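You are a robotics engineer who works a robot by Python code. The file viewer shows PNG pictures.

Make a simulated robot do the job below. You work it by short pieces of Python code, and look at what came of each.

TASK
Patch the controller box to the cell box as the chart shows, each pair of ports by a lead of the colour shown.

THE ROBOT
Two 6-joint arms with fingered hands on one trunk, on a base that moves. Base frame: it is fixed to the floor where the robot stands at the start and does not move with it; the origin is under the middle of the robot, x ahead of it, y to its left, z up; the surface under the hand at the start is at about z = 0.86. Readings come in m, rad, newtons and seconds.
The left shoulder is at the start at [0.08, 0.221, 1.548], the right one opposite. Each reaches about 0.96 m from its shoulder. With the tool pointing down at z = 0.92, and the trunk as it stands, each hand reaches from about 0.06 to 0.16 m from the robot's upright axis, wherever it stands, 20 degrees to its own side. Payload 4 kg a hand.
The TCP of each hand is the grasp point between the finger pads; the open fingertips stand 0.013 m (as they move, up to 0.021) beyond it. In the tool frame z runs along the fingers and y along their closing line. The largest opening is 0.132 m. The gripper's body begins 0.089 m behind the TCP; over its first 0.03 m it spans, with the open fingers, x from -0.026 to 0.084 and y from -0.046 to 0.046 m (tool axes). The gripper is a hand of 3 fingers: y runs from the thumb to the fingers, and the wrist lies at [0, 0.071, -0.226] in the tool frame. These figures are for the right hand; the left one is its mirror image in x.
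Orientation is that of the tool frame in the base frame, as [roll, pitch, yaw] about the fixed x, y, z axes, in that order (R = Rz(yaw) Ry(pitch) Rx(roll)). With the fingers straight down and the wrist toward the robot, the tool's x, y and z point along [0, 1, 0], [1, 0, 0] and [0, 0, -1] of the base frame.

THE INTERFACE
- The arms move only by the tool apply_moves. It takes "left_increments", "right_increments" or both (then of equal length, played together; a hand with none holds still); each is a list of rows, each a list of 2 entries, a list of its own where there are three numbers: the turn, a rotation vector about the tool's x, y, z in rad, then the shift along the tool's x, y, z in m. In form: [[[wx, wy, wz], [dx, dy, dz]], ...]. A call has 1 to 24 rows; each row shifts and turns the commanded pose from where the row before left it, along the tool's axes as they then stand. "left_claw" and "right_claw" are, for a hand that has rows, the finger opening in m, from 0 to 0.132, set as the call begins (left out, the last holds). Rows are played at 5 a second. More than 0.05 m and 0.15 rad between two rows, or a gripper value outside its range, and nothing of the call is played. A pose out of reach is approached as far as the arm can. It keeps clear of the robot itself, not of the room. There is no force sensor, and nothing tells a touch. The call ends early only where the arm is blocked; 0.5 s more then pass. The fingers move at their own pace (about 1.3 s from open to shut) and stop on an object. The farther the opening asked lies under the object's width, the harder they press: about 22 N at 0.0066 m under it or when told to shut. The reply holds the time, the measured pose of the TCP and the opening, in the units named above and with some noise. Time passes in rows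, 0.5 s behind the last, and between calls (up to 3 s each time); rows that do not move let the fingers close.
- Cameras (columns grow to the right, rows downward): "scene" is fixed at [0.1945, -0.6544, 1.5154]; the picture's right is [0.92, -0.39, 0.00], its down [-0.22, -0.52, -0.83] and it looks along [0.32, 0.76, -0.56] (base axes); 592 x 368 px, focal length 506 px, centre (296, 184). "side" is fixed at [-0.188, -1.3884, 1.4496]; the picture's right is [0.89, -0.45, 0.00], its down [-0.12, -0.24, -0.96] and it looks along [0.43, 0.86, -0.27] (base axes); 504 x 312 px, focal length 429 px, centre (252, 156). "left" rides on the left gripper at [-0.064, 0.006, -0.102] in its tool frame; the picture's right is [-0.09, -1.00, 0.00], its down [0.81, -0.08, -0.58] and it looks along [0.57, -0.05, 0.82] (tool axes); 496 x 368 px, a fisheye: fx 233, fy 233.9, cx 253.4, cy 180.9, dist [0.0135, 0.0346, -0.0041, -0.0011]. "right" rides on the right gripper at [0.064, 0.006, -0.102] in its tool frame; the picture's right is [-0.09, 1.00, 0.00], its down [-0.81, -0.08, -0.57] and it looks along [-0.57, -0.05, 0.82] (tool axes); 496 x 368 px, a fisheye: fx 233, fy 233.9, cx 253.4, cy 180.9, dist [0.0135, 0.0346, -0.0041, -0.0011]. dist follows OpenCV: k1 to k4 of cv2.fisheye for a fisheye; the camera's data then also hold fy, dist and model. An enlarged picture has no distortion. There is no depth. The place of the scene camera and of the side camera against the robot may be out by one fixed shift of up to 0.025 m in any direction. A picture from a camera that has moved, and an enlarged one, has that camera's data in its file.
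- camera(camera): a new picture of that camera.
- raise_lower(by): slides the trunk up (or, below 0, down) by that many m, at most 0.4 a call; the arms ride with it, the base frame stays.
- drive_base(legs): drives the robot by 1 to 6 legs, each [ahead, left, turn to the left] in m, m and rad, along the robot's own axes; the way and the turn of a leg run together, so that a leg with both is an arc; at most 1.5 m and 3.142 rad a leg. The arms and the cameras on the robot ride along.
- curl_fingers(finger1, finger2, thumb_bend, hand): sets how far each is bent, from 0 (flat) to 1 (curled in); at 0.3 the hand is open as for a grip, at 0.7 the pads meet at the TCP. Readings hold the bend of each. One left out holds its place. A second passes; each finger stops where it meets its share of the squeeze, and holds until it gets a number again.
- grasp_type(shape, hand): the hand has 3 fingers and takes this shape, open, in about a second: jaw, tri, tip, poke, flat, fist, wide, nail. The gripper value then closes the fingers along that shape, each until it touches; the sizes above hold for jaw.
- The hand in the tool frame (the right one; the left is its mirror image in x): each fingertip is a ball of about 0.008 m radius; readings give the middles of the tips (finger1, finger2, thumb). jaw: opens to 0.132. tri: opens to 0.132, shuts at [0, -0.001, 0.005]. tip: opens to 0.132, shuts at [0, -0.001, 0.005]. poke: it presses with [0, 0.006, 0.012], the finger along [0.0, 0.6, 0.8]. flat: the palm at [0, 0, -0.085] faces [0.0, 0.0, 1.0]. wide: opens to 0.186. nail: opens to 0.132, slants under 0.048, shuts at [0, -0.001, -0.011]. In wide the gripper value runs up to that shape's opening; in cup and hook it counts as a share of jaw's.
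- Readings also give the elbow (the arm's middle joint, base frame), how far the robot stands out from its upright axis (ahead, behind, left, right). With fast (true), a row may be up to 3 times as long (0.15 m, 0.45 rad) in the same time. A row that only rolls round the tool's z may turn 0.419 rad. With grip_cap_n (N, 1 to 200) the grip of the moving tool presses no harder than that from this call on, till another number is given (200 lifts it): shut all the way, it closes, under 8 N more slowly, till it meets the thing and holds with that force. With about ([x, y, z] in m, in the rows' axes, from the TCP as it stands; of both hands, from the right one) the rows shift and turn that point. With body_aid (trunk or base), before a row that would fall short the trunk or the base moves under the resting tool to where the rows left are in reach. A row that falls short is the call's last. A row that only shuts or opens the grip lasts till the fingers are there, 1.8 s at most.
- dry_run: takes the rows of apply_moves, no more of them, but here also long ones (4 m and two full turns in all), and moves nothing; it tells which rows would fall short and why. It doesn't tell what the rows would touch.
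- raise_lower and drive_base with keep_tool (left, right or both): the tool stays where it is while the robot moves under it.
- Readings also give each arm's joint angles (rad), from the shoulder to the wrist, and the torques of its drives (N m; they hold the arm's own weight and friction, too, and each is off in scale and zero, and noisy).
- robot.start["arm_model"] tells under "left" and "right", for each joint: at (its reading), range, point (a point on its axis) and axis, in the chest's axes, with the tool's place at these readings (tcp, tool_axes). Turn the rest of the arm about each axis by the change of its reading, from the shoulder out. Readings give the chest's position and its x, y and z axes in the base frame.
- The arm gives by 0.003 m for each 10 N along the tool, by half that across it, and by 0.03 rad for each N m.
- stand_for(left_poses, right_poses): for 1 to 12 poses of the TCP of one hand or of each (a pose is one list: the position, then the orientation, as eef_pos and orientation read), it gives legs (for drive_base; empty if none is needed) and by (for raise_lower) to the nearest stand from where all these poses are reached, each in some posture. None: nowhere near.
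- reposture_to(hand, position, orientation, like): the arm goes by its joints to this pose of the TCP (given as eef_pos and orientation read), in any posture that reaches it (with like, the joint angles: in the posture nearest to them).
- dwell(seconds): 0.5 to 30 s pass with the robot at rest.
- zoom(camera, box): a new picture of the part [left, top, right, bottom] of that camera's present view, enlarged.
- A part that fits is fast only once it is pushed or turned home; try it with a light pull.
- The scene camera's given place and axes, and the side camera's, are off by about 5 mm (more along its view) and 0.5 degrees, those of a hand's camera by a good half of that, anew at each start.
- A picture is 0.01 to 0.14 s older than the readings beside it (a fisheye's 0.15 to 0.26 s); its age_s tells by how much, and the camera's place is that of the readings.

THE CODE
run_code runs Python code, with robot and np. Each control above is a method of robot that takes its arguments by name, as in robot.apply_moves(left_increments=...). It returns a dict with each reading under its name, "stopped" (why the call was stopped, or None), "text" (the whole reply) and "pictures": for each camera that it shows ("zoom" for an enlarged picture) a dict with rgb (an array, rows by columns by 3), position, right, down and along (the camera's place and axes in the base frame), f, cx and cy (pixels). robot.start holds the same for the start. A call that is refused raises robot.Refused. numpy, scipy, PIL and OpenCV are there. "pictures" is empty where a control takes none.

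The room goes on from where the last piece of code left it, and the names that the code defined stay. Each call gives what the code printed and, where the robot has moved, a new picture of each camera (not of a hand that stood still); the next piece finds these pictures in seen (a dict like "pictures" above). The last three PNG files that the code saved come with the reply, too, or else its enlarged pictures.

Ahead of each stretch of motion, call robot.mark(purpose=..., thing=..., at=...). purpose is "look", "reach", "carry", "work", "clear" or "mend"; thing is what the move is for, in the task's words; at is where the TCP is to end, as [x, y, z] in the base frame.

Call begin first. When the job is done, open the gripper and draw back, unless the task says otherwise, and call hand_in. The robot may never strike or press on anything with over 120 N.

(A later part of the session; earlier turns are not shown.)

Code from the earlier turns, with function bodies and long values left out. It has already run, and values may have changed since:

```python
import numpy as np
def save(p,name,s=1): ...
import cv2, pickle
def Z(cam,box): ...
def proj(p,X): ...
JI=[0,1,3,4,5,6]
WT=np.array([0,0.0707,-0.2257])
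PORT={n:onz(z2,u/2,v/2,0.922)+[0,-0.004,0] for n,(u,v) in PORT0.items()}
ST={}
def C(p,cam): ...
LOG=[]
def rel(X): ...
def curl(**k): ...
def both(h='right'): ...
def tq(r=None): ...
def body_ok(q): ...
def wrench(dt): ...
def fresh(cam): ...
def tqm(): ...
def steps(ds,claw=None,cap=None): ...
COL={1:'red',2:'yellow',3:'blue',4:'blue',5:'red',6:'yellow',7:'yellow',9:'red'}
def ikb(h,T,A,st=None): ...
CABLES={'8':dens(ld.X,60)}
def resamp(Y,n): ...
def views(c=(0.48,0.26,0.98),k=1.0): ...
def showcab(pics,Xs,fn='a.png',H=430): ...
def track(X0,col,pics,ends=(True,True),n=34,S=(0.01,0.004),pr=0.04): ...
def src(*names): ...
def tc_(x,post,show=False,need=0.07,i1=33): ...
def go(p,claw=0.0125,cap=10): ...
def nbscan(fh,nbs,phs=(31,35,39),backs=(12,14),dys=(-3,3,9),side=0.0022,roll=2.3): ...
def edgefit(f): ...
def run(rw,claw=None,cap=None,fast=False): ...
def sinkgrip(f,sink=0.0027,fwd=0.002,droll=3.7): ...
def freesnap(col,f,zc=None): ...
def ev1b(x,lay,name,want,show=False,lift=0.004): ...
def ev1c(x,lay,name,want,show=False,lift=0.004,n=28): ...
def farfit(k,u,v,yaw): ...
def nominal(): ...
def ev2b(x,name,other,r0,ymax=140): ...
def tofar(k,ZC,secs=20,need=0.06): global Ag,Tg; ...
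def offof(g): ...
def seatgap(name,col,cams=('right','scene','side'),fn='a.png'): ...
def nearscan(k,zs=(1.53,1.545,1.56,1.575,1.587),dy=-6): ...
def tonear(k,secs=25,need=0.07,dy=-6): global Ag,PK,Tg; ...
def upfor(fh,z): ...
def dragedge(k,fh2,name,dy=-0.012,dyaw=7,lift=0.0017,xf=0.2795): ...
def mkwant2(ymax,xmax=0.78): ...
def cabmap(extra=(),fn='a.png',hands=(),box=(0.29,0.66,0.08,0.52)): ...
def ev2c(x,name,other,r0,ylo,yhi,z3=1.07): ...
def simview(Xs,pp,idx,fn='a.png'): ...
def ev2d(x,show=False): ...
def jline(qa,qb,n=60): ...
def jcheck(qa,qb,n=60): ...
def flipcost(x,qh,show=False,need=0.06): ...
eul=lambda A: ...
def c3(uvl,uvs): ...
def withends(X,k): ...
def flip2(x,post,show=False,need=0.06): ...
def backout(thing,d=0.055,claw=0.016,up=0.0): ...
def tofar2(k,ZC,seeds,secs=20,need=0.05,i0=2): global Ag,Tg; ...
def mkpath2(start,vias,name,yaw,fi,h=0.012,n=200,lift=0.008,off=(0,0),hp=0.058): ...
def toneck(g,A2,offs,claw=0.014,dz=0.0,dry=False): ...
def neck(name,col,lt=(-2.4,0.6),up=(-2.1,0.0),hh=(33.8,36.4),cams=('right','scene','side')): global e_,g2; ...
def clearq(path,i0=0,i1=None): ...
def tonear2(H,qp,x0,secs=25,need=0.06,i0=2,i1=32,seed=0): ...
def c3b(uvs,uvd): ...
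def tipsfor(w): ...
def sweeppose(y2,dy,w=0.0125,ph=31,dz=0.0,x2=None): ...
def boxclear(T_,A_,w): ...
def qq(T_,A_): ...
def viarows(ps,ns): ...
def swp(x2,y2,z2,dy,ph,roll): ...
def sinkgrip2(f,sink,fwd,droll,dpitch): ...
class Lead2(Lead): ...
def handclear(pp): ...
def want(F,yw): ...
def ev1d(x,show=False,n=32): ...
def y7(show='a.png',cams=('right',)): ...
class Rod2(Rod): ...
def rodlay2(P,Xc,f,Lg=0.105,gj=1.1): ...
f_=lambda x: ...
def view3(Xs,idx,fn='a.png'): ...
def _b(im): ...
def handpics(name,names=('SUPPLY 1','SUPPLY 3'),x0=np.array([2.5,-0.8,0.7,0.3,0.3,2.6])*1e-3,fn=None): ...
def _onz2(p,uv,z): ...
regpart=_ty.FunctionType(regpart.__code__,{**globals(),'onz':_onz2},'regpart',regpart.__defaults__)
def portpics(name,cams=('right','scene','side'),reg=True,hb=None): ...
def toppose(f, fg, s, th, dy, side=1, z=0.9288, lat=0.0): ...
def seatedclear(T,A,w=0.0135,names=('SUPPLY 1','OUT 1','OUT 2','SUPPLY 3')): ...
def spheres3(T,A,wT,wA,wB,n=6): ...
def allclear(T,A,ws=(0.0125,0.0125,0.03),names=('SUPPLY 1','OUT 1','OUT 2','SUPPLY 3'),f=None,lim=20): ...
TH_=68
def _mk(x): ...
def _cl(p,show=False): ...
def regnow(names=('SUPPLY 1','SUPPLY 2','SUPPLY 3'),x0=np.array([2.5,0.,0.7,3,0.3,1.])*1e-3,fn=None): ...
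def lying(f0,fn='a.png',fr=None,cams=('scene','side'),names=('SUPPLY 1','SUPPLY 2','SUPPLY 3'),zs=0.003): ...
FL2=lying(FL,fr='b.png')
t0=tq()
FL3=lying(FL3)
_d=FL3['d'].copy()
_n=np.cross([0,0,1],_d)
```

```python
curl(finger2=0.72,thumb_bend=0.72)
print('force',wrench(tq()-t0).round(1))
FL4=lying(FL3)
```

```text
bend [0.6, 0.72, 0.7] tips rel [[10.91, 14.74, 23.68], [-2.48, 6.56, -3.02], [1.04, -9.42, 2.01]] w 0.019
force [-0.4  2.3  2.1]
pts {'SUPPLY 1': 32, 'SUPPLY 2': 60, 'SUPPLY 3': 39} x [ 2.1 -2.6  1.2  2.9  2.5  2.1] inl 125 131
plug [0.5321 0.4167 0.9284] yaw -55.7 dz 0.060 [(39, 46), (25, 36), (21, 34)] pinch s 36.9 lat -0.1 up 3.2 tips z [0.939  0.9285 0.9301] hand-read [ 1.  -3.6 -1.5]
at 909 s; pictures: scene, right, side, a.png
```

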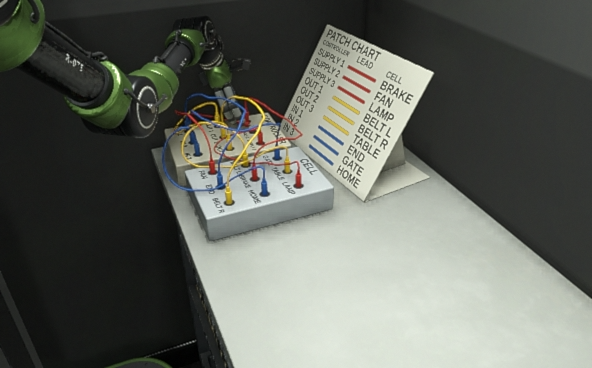

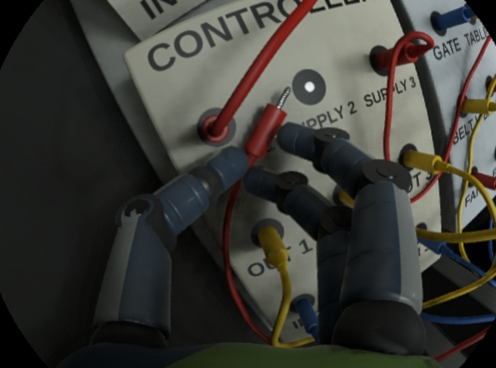

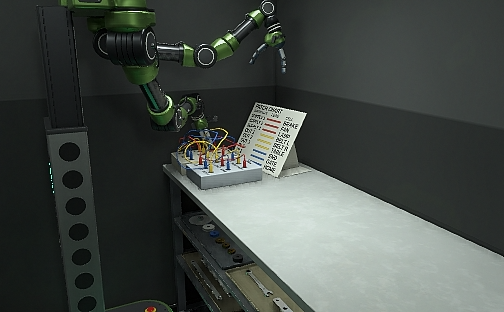

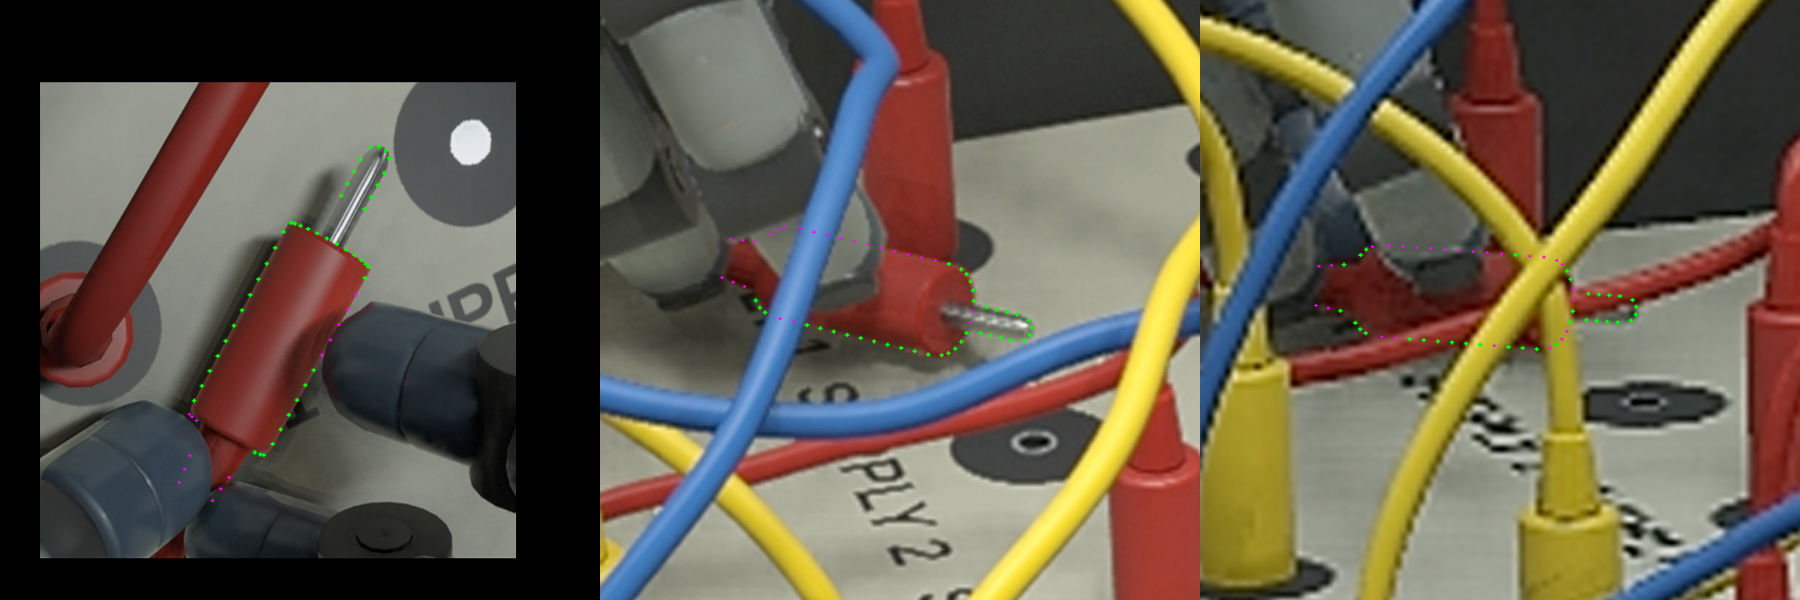

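```python
_v=-18*_d-7*_n
robot.mark(purpose='mend',thing='red plug that fell out of SUPPLY 2',at=(both()[0]+_v*1e-3).tolist())
steps([(0,0,1.3),(0,0,1.2)]+[(_v[0]*k,_v[1]*k,z) for k,z in ((0.15,0.5),(0.3,0),(0.3,0),(0.25,0))]); print('force',wrench(tq()-t0).round(1),ST['right_bend'],rel(ST['right_fingertips'])[1:].round(1).tolist())
FL5=lying(dict(F=FL4['F']+_v*1e-3,d=FL4['d']))
```

```text
force [ 0.6 -1.4 -1.3] [0.6, 0.72, 0.7] [[-2.5, 6.6, -3.0], [1.5, -5.9, 4.1]]
Traceback (most recent call last):
  File "code664", line 4, in <module>
    FL5=lying(dict(F=FL4['F']+_v*1e-3,d=FL4['d']))
  File "code659", line 10, in lying
    x,p=regnow(names,fn=fr); c=f0['F']-0.018*f0['d']; u,v=proj(p,c)[0]; h=adj(C(Z('right',[u-55,v-55,u+55,v+55]),'right'),x)
        ~~~~~~^^^^^^^^^^^^^
  File "code659", line 7, in regnow
    if 15<u<480 and 15<v<353: zs.append(C(Z('right',[u-40,v-40,u+40,v+40]),'right'))
                                          ~^^^^^^^^^^^^^^^^^^^^^^^^^^^^^^^
  File "code3", line 6, in Z
    return robot.zoom(camera=cam,box=[int(round(b)) for b in box])['pictures']['zoom']
           ~~~~~~~~~~^^^^^^^^^^^^^^^^^^^^^^^^^^^^^^^^^^^^^^^^^^^^^
Refused: -7 is not a number from 0 to 368
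at 910 s; pictures: scene, right, side, 4062_zoom.png, 4063_zoom.png
```

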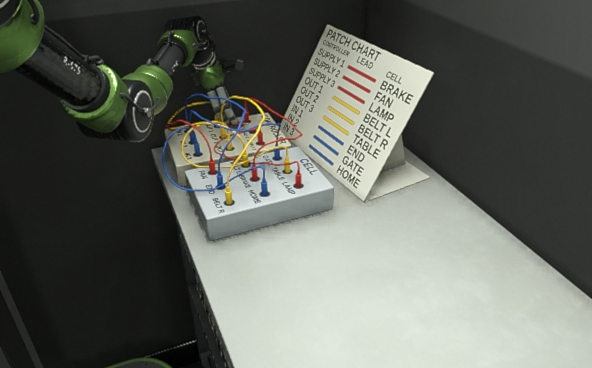

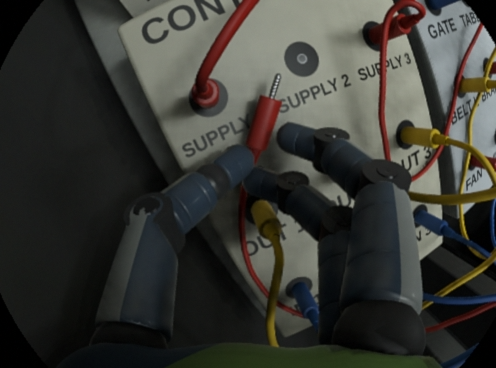

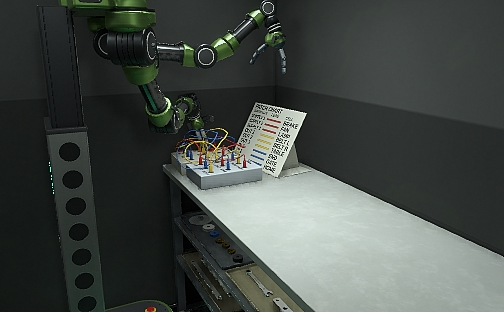

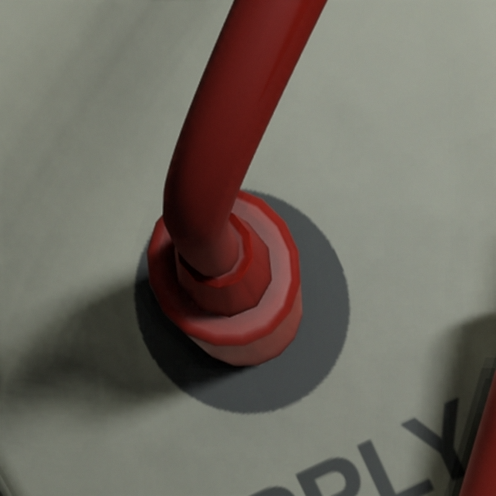

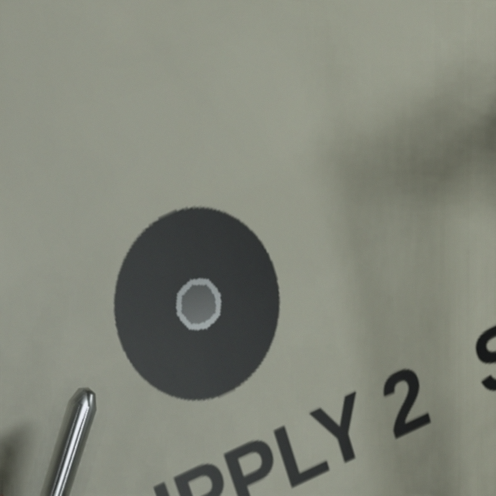

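```python
def _box(u,v,h): u=np.clip(u,h,496-h); v=np.clip(v,h,368-h); return [u-h,v-h,u+h,v+h]
def regnow(names=('SUPPLY 1','SUPPLY 2','SUPPLY 3'),x0=np.array([2.5,-1.,0.7,3,2,2.])*1e-3,fn=None):
    p=fresh('right'); zs=[]
    for n in names:
        u,v=proj(p,PORT[n])[0]
        if 15<u<480 and 15<v<353: zs.append(C(Z('right',_box(u,v,40)),'right'))
    return regpart(zs,x0,names,fn=fn),p
FL5=lying(dict(F=np.array([0.5275,0.4165,0.9264]),d=np.array([np.cos(-0.8),np.sin(-0.8),0])))
for _dy in (0,6):
  for _s_ in (0.015,0.019):
    _T,_A=toppose(FL5,'A',_s_,TH_,_dy,z=0.931); print(_dy,_s_,allclear(_T,_A,ws=(0.0135,0.0135,0.034),lim=12),ikb('right',_T,_A)[JI].round(2))
```

```text
pts {'SUPPLY 1': 44, 'SUPPLY 2': 60, 'SUPPLY 3': 36} x [  0.7  -4.5  -0.7 -10.4  13.6   6.6] inl 128 140
plug [0.5249 0.419  0.9317] yaw -42.8 dz 0.183 [(24, 27), (10, 20), (8, 40)] pinch s 42.7 lat 1.4 up 7.2 tips z [0.9401 0.9299 0.9324] hand-read [ 1.7 -3.5 -0.8]
0 0.015 {'SUPPLY 1': (-1, 'T0'), 'c5': (8, 'T1'), 'c2': (7, 'A2')} [-0.93  0.64  1.11 -0.13 -1.16  2.75]
0 0.019 {'SUPPLY 1': (2, 'T0'), 'OUT 2': (11, 'A2'), 'c5': (11, 'T1'), 'c2': (5, 'A2')} [-0.94  0.65  1.11 -0.14 -1.16  2.76]
6 0.015 {'SUPPLY 1': (1, 'T0'), 'c5': (11, 'T1'), 'c2': (8, 'A2')} [-0.92  0.62  1.14 -0.06 -1.16  2.63]
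6 0.019 {'SUPPLY 1': (4, 'T0'), 'c2': (6, 'A2')} [-0.93  0.62  1.14 -0.07 -1.16  2.63]
at 910 s; pictures: a.png
```

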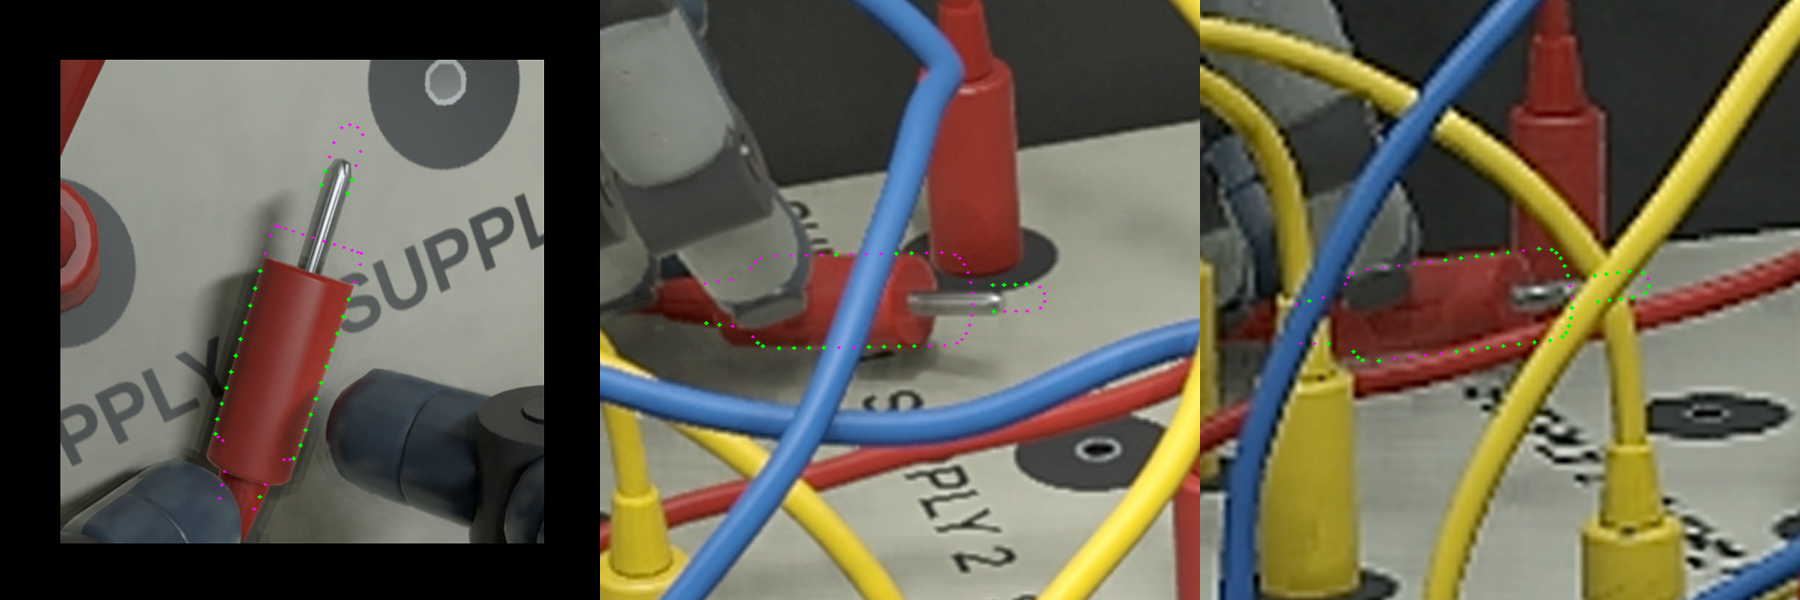

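```python
FL5=lying(dict(F=FL5['F']-0.0048*FL5['d'],d=FL5['d']))
_c=FL5['F']-0.028*FL5['d']; print('rear',_c.round(4))
_dh=FL5['d']*[1,1,0]; _dh/=np.linalg.norm(_dh); _ff=dict(F=np.r_[(_c+0.028*_dh)[:2],0.9264],d=_dh)
for _dy in (0,6):
  for _s_ in (0.014,0.018):
    _T,_A=toppose(_ff,'A',_s_,TH_,_dy,z=0.931); print(_dy,_s_,allclear(_T,_A,ws=(0.0135,0.0135,0.034),lim=12),ikb('right',_T,_A)[JI].round(2))
```

```text
pts {'SUPPLY 1': 44, 'SUPPLY 2': 60, 'SUPPLY 3': 36} x [  0.7  -4.5  -0.7 -10.4  13.6   6.6] inl 129 140
plug [0.5219 0.4217 0.9307] yaw -43.1 dz 0.163 [(47, 51), (16, 38), (7, 34)] pinch s 38.8 lat 1.2 up 6.7 tips z [0.9401 0.9299 0.9324] hand-read [ 1.7 -3.5 -0.8]
rear [0.5017 0.4405 0.9262]
0 0.014 {'SUPPLY 1': (1, 'T0'), 'c5': (10, 'T1'), 'c2': (6, 'A2')} [-0.94  0.65  1.1  -0.14 -1.16  2.76]
0 0.018 {'SUPPLY 1': (4, 'T0'), 'OUT 2': (11, 'A2'), 'c2': (5, 'A2')} [-0.94  0.65  1.1  -0.14 -1.16  2.77]
6 0.014 {'SUPPLY 1': (3, 'T0'), 'c2': (7, 'A2')} [-0.93  0.63  1.14 -0.07 -1.16  2.64]
6 0.018 {'SUPPLY 1': (5, 'T0'), 'OUT 2': (11, 'A2'), 'c2': (5, 'A2')} [-0.94  0.63  1.14 -0.07 -1.16  2.64]
at 910 s; pictures: a.png
```

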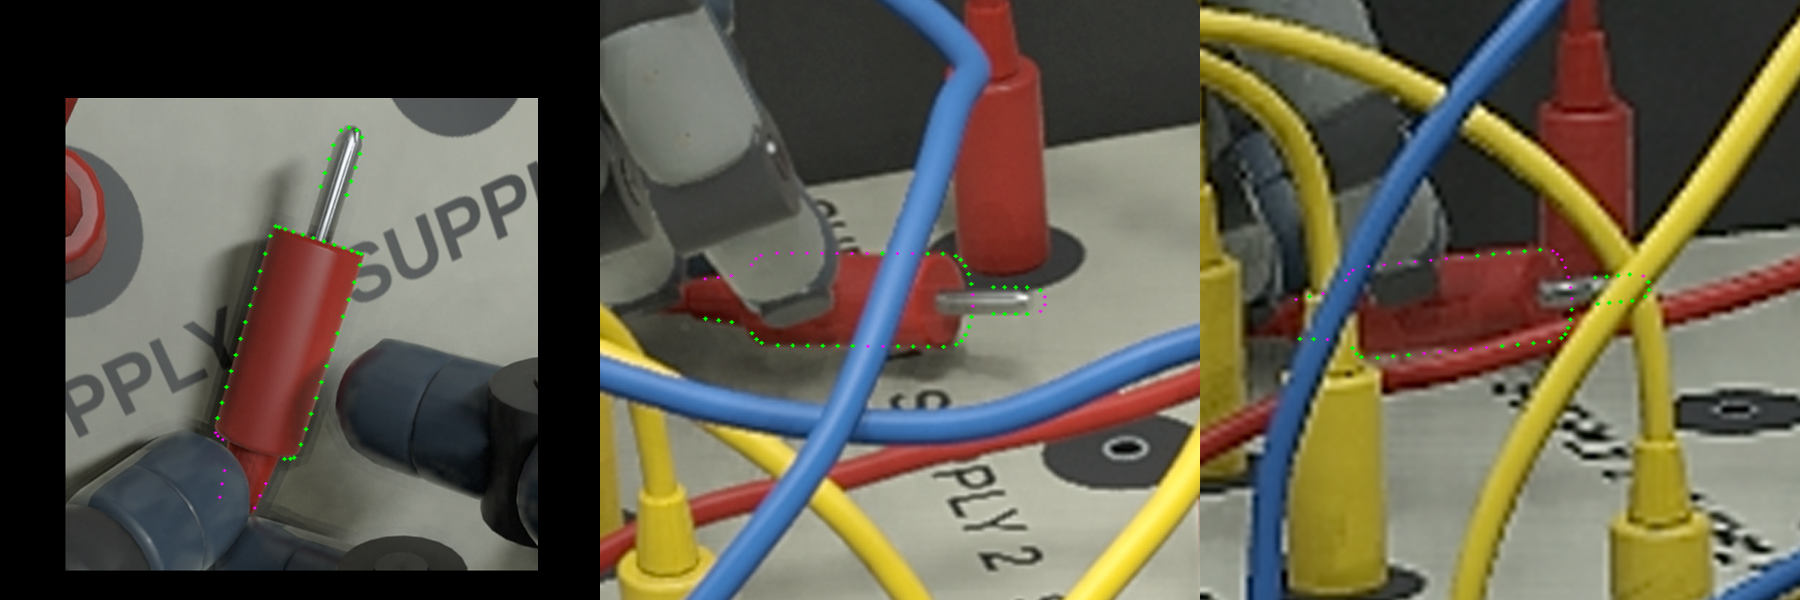

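```python
curl(finger2=0.645,thumb_bend=0.655)
_f0=dict(F=_ff['F']-0.001*_dh,d=_dh)
FL6=lying(_f0,fr='b.png')
```

```text
bend [0.6, 0.64, 0.64] tips rel [[10.91, 14.74, 23.68], [1.02, 19.69, 2.01], [-0.24, -19.29, -2.43]] w 0.0297
pts {'SUPPLY 1': 34, 'SUPPLY 2': 60, 'SUPPLY 3': 38} x [ 2.6 -2.8  0.6 -7.8 12.7  7.9] inl 120 132
plug [0.5266 0.4263 0.928 ] yaw -33.6 dz -0.015 [(5, 15), (11, 28), (14, 46)] pinch s 41.2 lat 0.9 up 2.9 tips z [0.9416 0.9325 0.9306] hand-read [ 0.1 -3.9 -0.4]
at 912 s; pictures: scene, right, side, b.png, a.png
```

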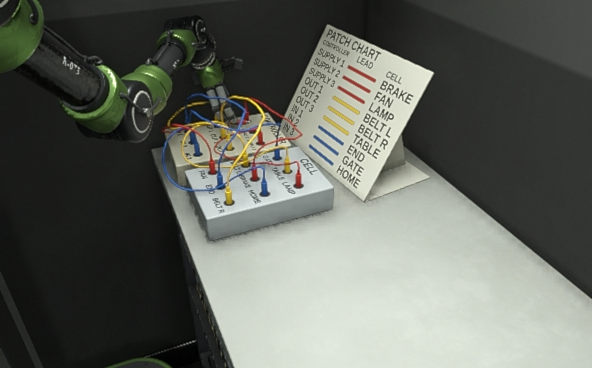

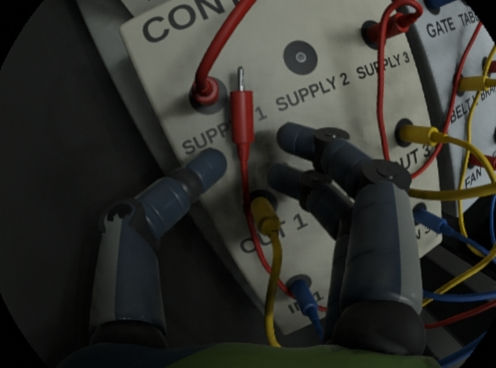

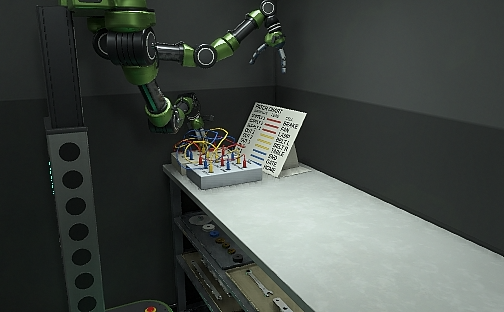

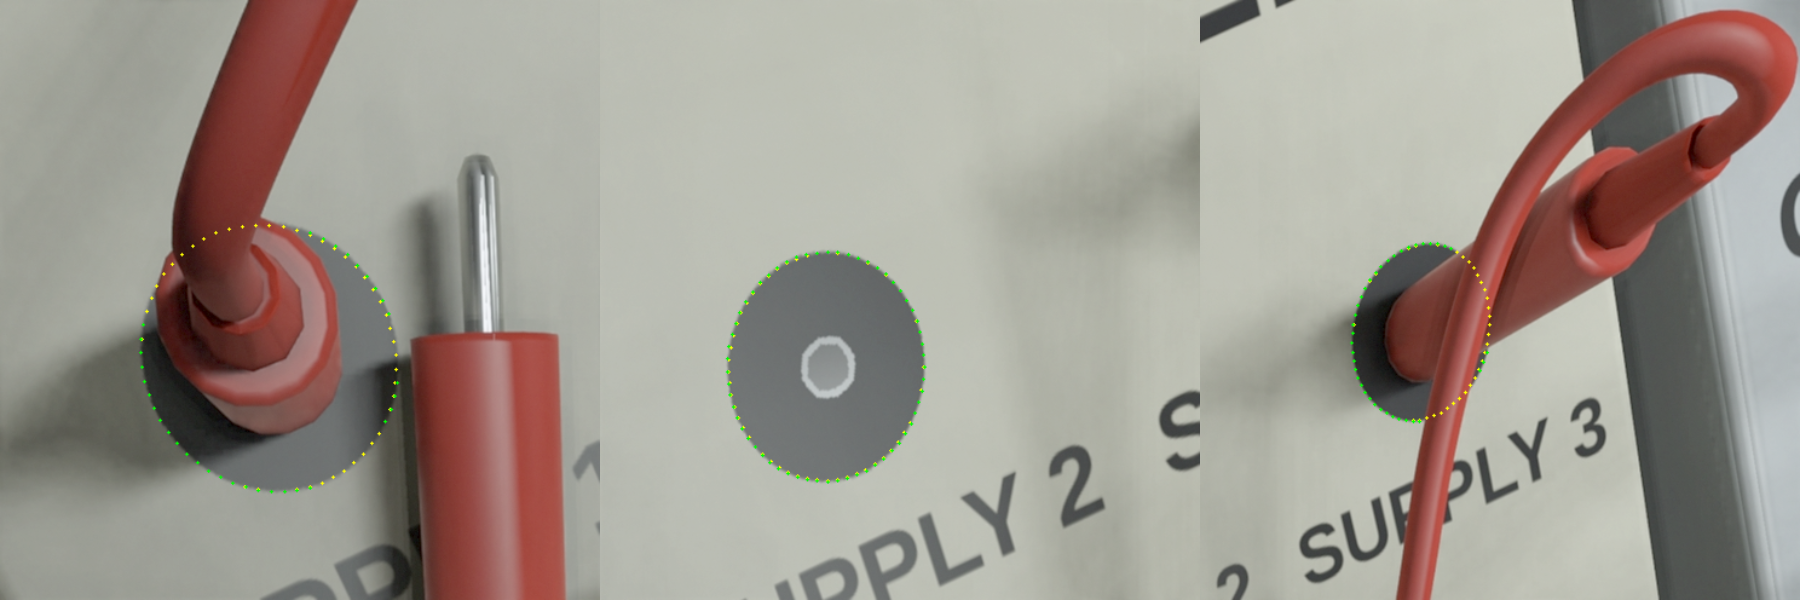

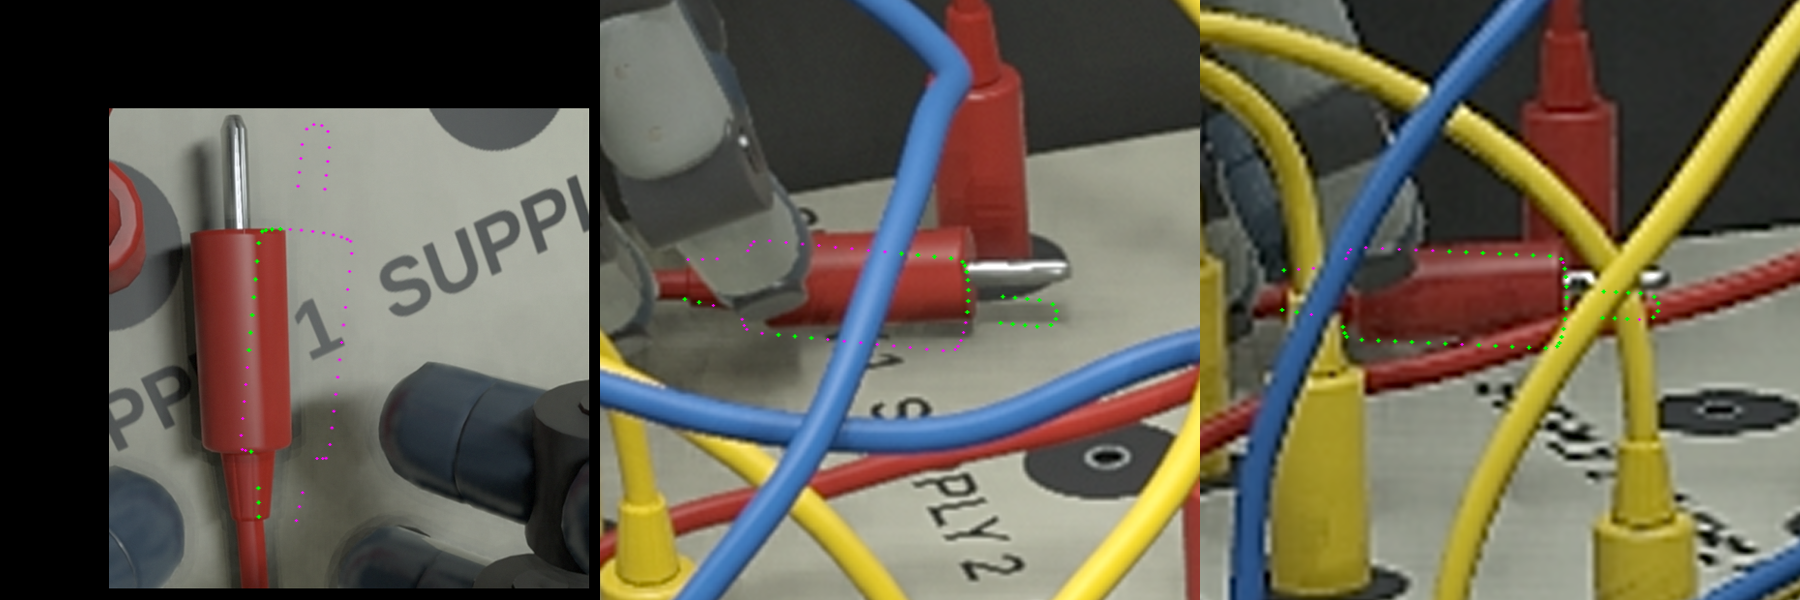

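```python
_y=np.radians(-24)
FL6=lying(dict(F=np.array([0.531,0.4345,0.9264]),d=np.array([np.cos(_y),np.sin(_y),0])))
for _th in (50,60,68):
 for _dy in (-10,0,8):
  for _s_ in (0.016,0.019):
    _T,_A=toppose(FL6,'A',_s_,_th,_dy,z=0.931); print(_th,_dy,_s_,allclear(_T,_A,ws=(0.0135,0.0135,0.034),lim=12),ikb('right',_T,_A)[JI].round(2)[-1])
```

```text
pts {'SUPPLY 1': 34, 'SUPPLY 2': 60, 'SUPPLY 3': 38} x [ 2.6 -2.8  0.5 -8.2 12.6  7.8] inl 120 132
plug [0.5312 0.4341 0.9281] yaw -25.3 dz 0.032 [(48, 58), (15, 37), (18, 45)] pinch s 41.3 lat -2.2 up 4.8 tips z [0.9416 0.9326 0.9307] hand-read [ 0.1 -3.9 -0.3]
50 -10 0.016 {'SUPPLY 1': (-1, 'T0'), 'c6': (11, 'ball')} 2.7
50 -10 0.019 {'SUPPLY 1': (2, 'T0'), 'c6': (11, 'ball')} 2.71
50 0 0.016 {'SUPPLY 1': (1, 'T0'), 'c6': (8, 'ball'), 'c2': (10, 'A2')} 2.48
50 0 0.019 {'SUPPLY 1': (4, 'T0'), 'c6': (8, 'ball'), 'c2': (9, 'A2')} 2.48
50 8 0.016 {'SUPPLY 1': (4, 'T0'), 'c6': (8, 'ball'), 'c2': (9, 'A2')} 2.29
50 8 0.019 {'SUPPLY 1': (7, 'T0'), 'c6': (8, 'ball'), 'c3': (11, 'ball'), 'c2': (8, 'A2')} 2.3
60 -10 0.016 {'SUPPLY 1': (-1, 'T0')} 2.64
60 -10 0.019 {'SUPPLY 1': (2, 'T0')} 2.65
60 0 0.016 {'SUPPLY 1': (1, 'T0')} 2.42
60 0 0.019 {'SUPPLY 1': (4, 'T0')} 2.43
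60 8 0.016 {'SUPPLY 1': (4, 'T0')} 2.25
60 8 0.019 {'SUPPLY 1': (7, 'T0')} 2.26
68 -10 0.016 {'SUPPLY 1': (-1, 'T0')} 2.6
68 -10 0.019 {'SUPPLY 1': (2, 'T0')} 2.61
68 0 0.016 {'SUPPLY 1': (1, 'T0')} 2.4
68 0 0.019 {'SUPPLY 1': (4, 'T0')} 2.4
68 8 0.016 {'SUPPLY 1': (4, 'T0')} 2.23
68 8 0.019 {'SUPPLY 1': (7, 'T0')} 2.24
at 912 s; pictures: a.png
```

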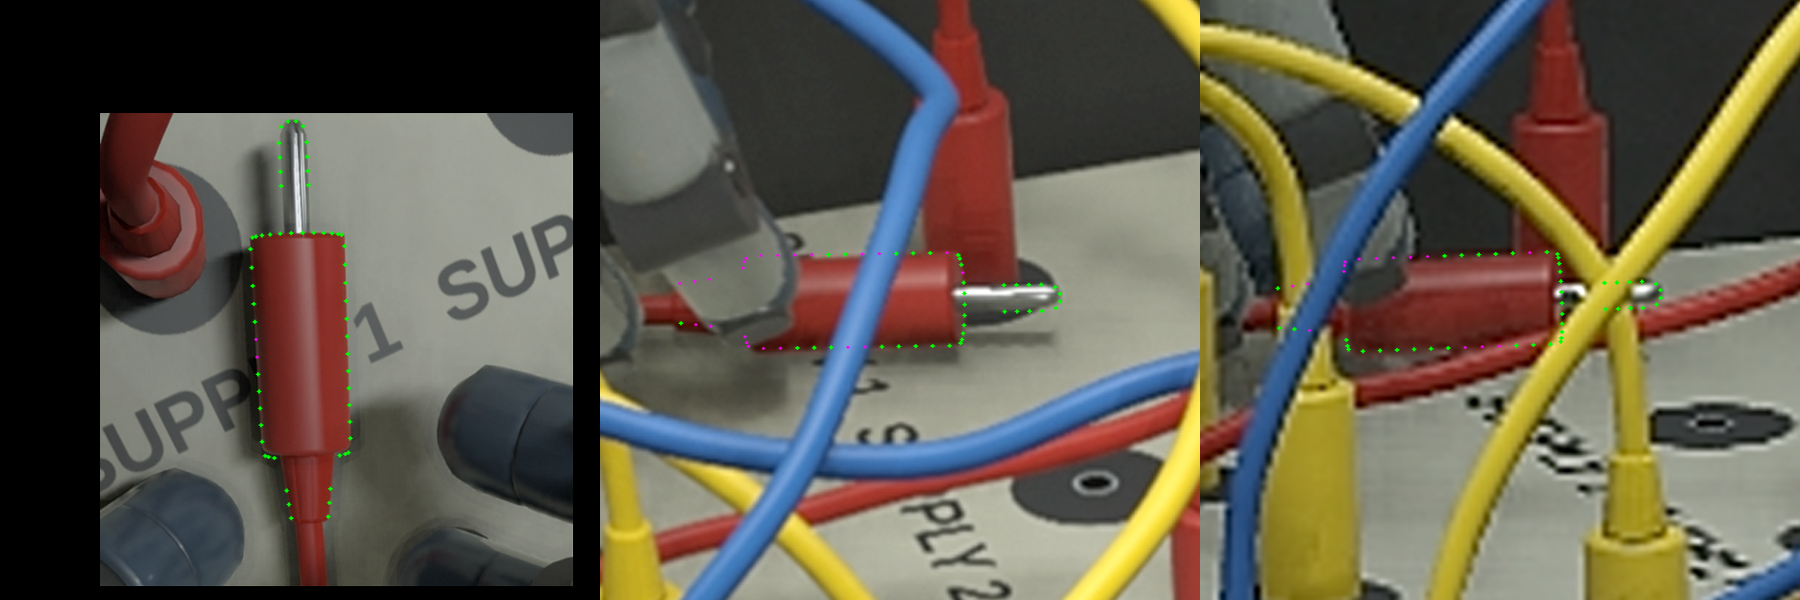

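```python
for k in ('6','4','3','2'):
    pass
_pv=views(c=(0.44,0.36,0.99),k=1.0)
_N={k:track(CABLES[k],COL[int(k)],_pv) for k in ('6','4','3','2','7','8')}
showcab(_pv,list(_N.values()),fn='a.png',H=440)
print({k:round(float(np.linalg.norm(_N[k]-resamp(CABLES[k],34),axis=1).max())*1e3) for k in _N})
for _th in (29,34,39,44):
 for _dy in (-8,0,8):
    _T,_A=toppose(FL6,'A',0.018,_th,_dy,z=0.929); _q=ikb('right',_T,_A)
    print(_th,_dy,allclear(_T,_A,ws=(0.0135,0.0135,0.0135),lim=12,names=('SUPPLY 1','OUT 1','OUT 2','IN 1','IN 2')),None if _q is None else (_q[JI].round(2),round(body_ok(_q),2)),(_T+_A@WT).round(2))
```

```text
{'6': 5, '4': 8, '3': 14, '2': 9, '7': 5, '8': 2}
29 -8 {'SUPPLY 1': (1, 'T0'), 'OUT 1': (8, 'A2'), 'c6': (-15, 'ball'), 'wall': (-1, 'wrist')} (array([-1.15,  0.71,  0.72, -0.88, -0.99,  2.89]), np.float64(0.21)) [0.33 0.5  1.07]
29 0 {'SUPPLY 1': (3, 'T0'), 'IN 1': (7, 'ball'), 'c6': (-23, 'ball'), 'c3': (4, 'ball'), 'c2': (11, 'A2')} (array([-1.14,  0.59,  0.94, -0.78, -0.94,  2.69]), np.float64(0.2)) [0.32 0.47 1.07]
29 8 {'SUPPLY 1': (6, 'T0'), 'OUT 2': (6, 'A2'), 'IN 1': (-5, 'ball'), 'c6': (-24, 'ball'), 'c3': (-11, 'ball'), 'c2': (4, 'A2')} (array([-1.12,  0.5 ,  1.09, -0.65, -0.89,  2.49]), np.float64(0.19)) [0.32 0.44 1.07]
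34 -8 {'SUPPLY 1': (1, 'T0'), 'OUT 1': (8, 'A2'), 'c6': (-10, 'ball'), 'wall': (6, 'wrist')} (array([-1.12,  0.69,  0.82, -0.76, -1.01,  2.82]), np.float64(0.21)) [0.34 0.49 1.09]
34 0 {'SUPPLY 1': (3, 'T0'), 'c6': (-16, 'ball'), 'c3': (7, 'ball'), 'c2': (9, 'A2')} (array([-1.11,  0.59,  0.99, -0.65, -0.97,  2.62]), np.float64(0.2)) [0.33 0.47 1.09]
34 8 {'SUPPLY 1': (6, 'T0'), 'OUT 2': (6, 'A2'), 'IN 1': (5, 'ball'), 'c6': (-16, 'ball'), 'c3': (-7, 'ball'), 'c2': (3, 'A2')} (array([-1.1 ,  0.5 ,  1.13, -0.53, -0.92,  2.42]), np.float64(0.2)) [0.33 0.44 1.09]
39 -8 {'SUPPLY 1': (1, 'T0'), 'OUT 1': (10, 'A2'), 'c6': (-5, 'ball')} (array([-1.1 ,  0.67,  0.89, -0.64, -1.02,  2.76]), np.float64(0.22)) [0.35 0.48 1.1 ]
39 0 {'SUPPLY 1': (3, 'T0'), 'OUT 2': (11, 'A2'), 'c6': (-9, 'ball'), 'c3': (11, 'ball'), 'c2': (8, 'A2')} (array([-1.09,  0.58,  1.04, -0.53, -0.99,  2.57]), np.float64(0.21)) [0.35 0.46 1.1 ]
39 8 {'SUPPLY 1': (6, 'T0'), 'OUT 2': (6, 'A2'), 'c6': (-8, 'ball'), 'c3': (-2, 'ball'), 'c2': (4, 'A2')} (array([-1.07,  0.51,  1.16, -0.41, -0.96,  2.37]), np.float64(0.2)) [0.35 0.44 1.1 ]
44 -8 {'SUPPLY 1': (1, 'T0'), 'c6': (1, 'ball')} (array([-1.07,  0.66,  0.95, -0.53, -1.04,  2.71]), np.float64(0.22)) [0.36 0.47 1.11]
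44 0 {'SUPPLY 1': (3, 'T0'), 'OUT 2': (11, 'A2'), 'c6': (-2, 'ball'), 'c2': (8, 'A2')} (array([-1.06,  0.58,  1.08, -0.42, -1.02,  2.52]), np.float64(0.21)) [0.36 0.45 1.11]
44 8 {'SUPPLY 1': (6, 'T0'), 'OUT 2': (8, 'A2'), 'c6': (-2, 'ball'), 'c3': (4, 'ball'), 'c2': (6, 'A2')} (array([-1.04,  0.52,  1.18, -0.3 , -1.  ,  2.33]), np.float64(0.21)) [0.36 0.43 1.11]
at 912 s; pictures: a.png
```

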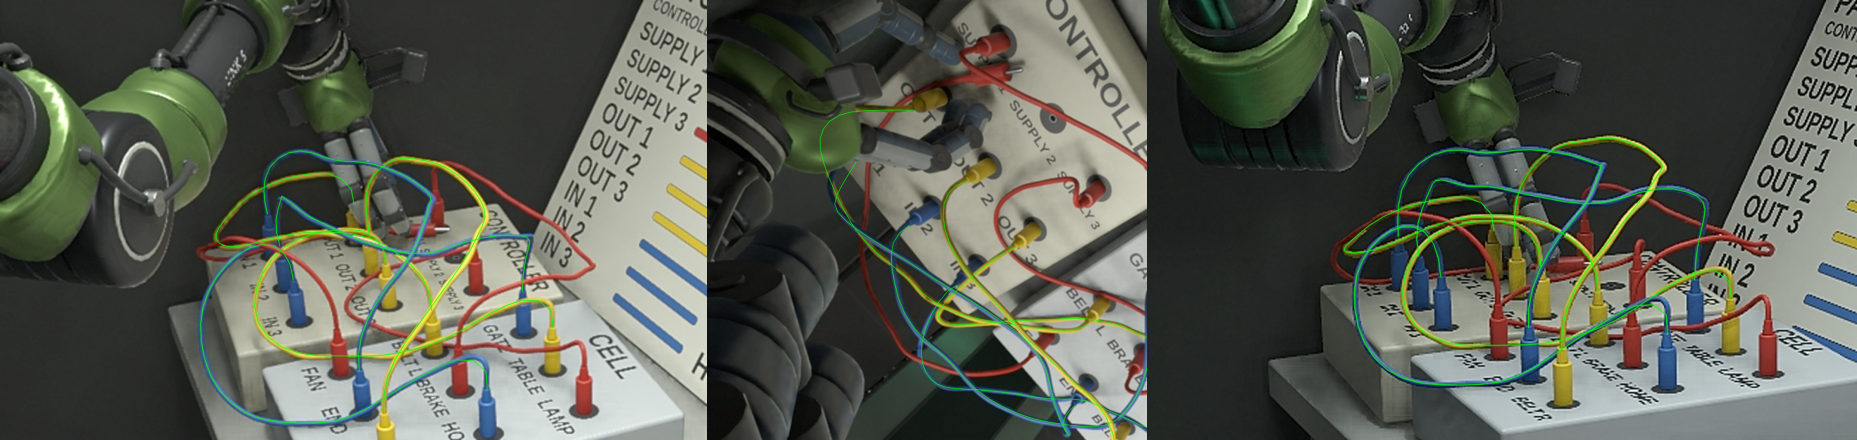

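```python
for k in _N: CABLES[k]=_N[k]
_p=robot.zoom(camera='right',box=[215,170,365,368])['pictures']['zoom']
_q=robot.zoom(camera='side',box=[165,128,225,168])['pictures']['zoom']
_s=robot.zoom(camera='scene',box=[155,90,255,165])['pictures']['zoom']
_l=robot.camera(camera='left')['pictures']['left']; _u,_v=proj(_l,np.array([0.41,0.42,0.96]))[0]
_l=robot.zoom(camera='left',box=[int(_u-42),int(_v-42),int(_u+42),int(_v+42)])['pictures']['zoom']
def _rs(im,H): return _b(cv2.resize(im,(int(im.shape[1]*H/im.shape[0]),H),interpolation=cv2.INTER_CUBIC))
save(np.hstack([_rs(_p['rgb'],850),_rs(_l['rgb'],850)]),'a.png'); save(np.hstack([_rs(_q['rgb'],680),_rs(_s['rgb'],680)]),'b.png')
```

```text
at 912 s; pictures: a.png
```

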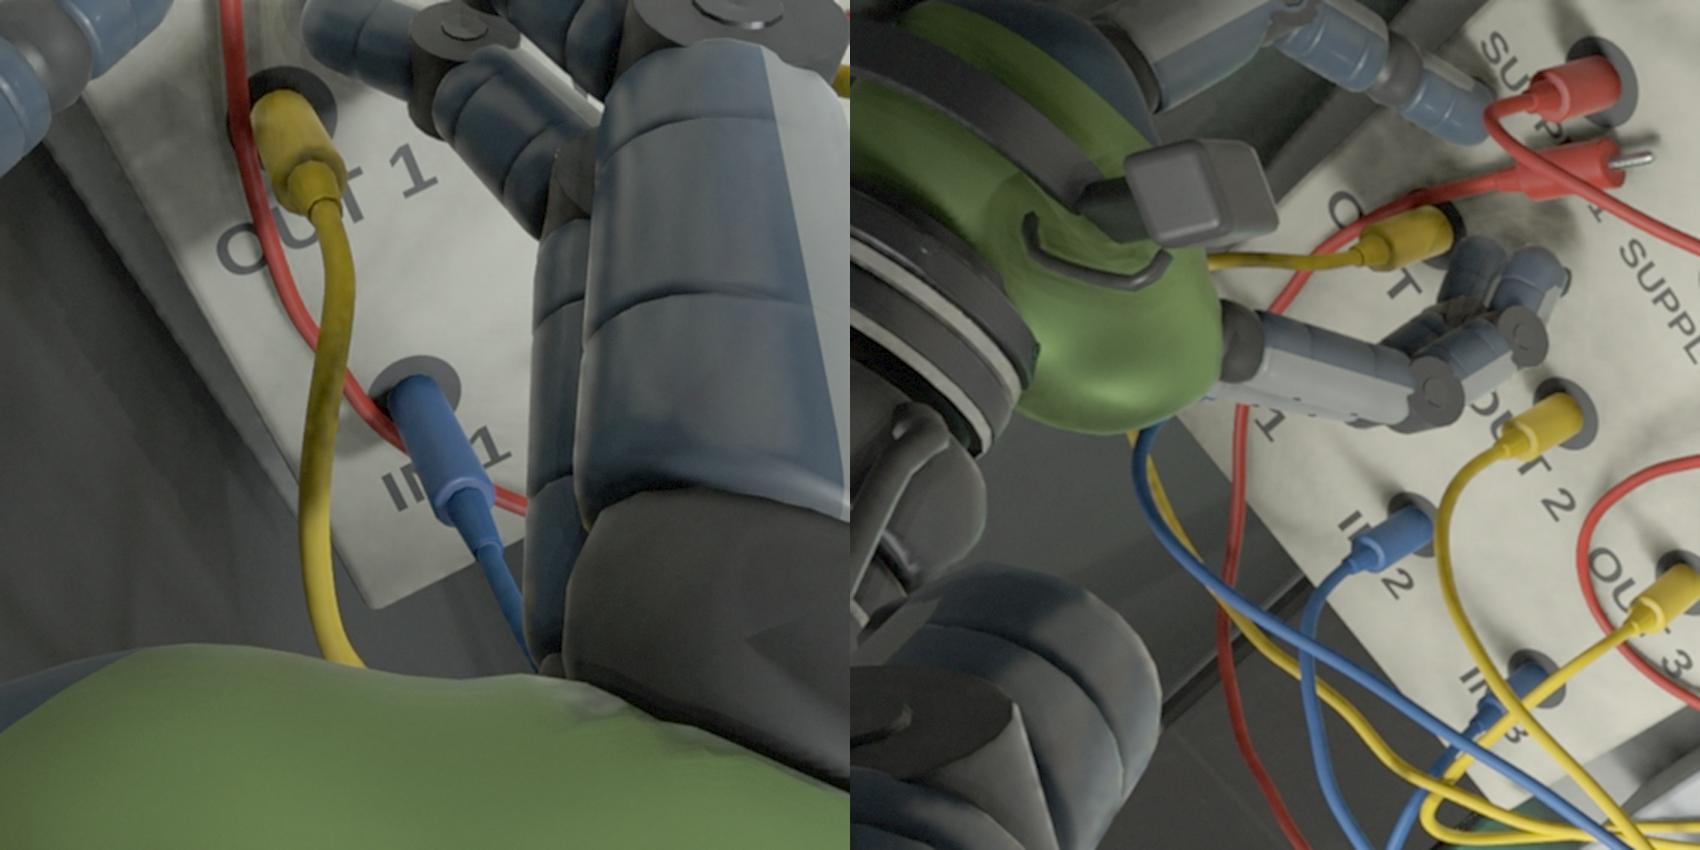

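```python
_pv=views(c=(0.42,0.38,0.97),k=0.9)
_X0=np.array([[0.395,0.252,0.959],[0.385,0.262,0.995],[0.35,0.30,1.005],[0.335,0.36,0.985],[0.345,0.42,0.96],[0.38,0.465,0.94],[0.43,0.472,0.93],[0.465,0.464,0.927],FL6['F']-0.039*FL6['d']])
X1=track(_X0,COL[1],_pv,ends=(True,False),S=(0.02,0.01,0.004))
showcab(_pv,[X1,CABLES['6']],H=440); print(np.c_[X1,CABLES['6']].round(3))
def view4(Xs,fn='b.png',keys=('6','3','4','8','7','2','5')):
    ims=[]; cc={'6':(200,170,0),'7':(230,210,120),'2':(230,210,120),'3':(0,0,220),'4':(120,120,255),'8':(170,170,255),'5':(255,170,170),'9':(255,170,170)}
    for ax,lo in ((lambda X:np.c_[-X[:,1],-X[:,0]],(-0.56,-0.62)),(lambda X:np.c_[-X[:,1],-X[:,2]],(-0.56,-1.22)),(lambda X:np.c_[X[:,0],-X[:,2]],(0.28,-1.22))):
        S=1800; im=np.full((600,640,3),245,np.uint8); g_=lambda X:((ax(np.atleast_2d(X))-lo)*S).astype(np.int32)
        for k,v in PORT.items(): cv2.line(im,tuple(g_(v)[0].tolist()),tuple(g_(v+[0,0,0.028])[0].tolist()),(190,190,190),20)
        for k in keys: cv2.polylines(im,[g_(CABLES[k])],False,cc[k],4,cv2.LINE_AA)
        for n_,X in enumerate(Xs): cv2.polylines(im,[g_(X)],False,(255-int(200*n_/max(1,len(Xs)-1)),0,0),2,cv2.LINE_AA)
        ims.append(im)
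    save(np.hstack(ims),fn)
view4([X1])
```

```text
[[0.395 0.253 0.959 0.469 0.252 0.958]
 [0.395 0.255 0.972 0.469 0.255 0.97 ]
 [0.393 0.258 0.984 0.466 0.261 0.981]
 [0.388 0.264 0.995 0.46  0.269 0.99 ]
 [0.382 0.271 1.004 0.454 0.278 0.996]
 [0.374 0.279 1.01  0.446 0.288 1.001]
 [0.366 0.289 1.014 0.437 0.297 1.004]
 [0.358 0.299 1.015 0.427 0.306 1.006]
 [0.349 0.309 1.015 0.417 0.314 1.005]
 [0.341 0.319 1.013 0.406 0.323 1.004]
 [0.334 0.329 1.008 0.397 0.332 1.001]
 [0.328 0.339 1.002 0.388 0.341 0.997]
 [0.324 0.349 0.995 0.38  0.351 0.992]
 [0.321 0.36  0.989 0.373 0.361 0.987]
 [0.32  0.371 0.983 0.366 0.371 0.981]
 [0.32  0.382 0.976 0.359 0.38  0.975]
 [0.322 0.393 0.97  0.351 0.391 0.97 ]
 [0.324 0.404 0.963 0.345 0.402 0.966]
 [0.328 0.414 0.955 0.341 0.415 0.963]
 [0.334 0.423 0.948 0.341 0.428 0.961]
 [0.341 0.432 0.942 0.343 0.442 0.959]
 [0.35  0.441 0.936 0.348 0.454 0.958]
 [0.359 0.449 0.932 0.355 0.465 0.959]
 [0.369 0.457 0.928 0.364 0.474 0.962]
 [0.38  0.464 0.926 0.375 0.48  0.966]
 [0.392 0.469 0.924 0.387 0.484 0.971]
 [0.405 0.472 0.923 0.4   0.485 0.974]
 [0.419 0.474 0.923 0.413 0.485 0.977]
 [0.432 0.473 0.923 0.425 0.482 0.98 ]
 [0.445 0.471 0.924 0.438 0.477 0.982]
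 [0.458 0.468 0.925 0.449 0.471 0.982]
 [0.471 0.463 0.926 0.459 0.464 0.978]
 [0.484 0.458 0.926 0.465 0.458 0.97 ]
 [0.496 0.451 0.927 0.465 0.455 0.957]]
at 912 s; pictures: a.png, b.png
```

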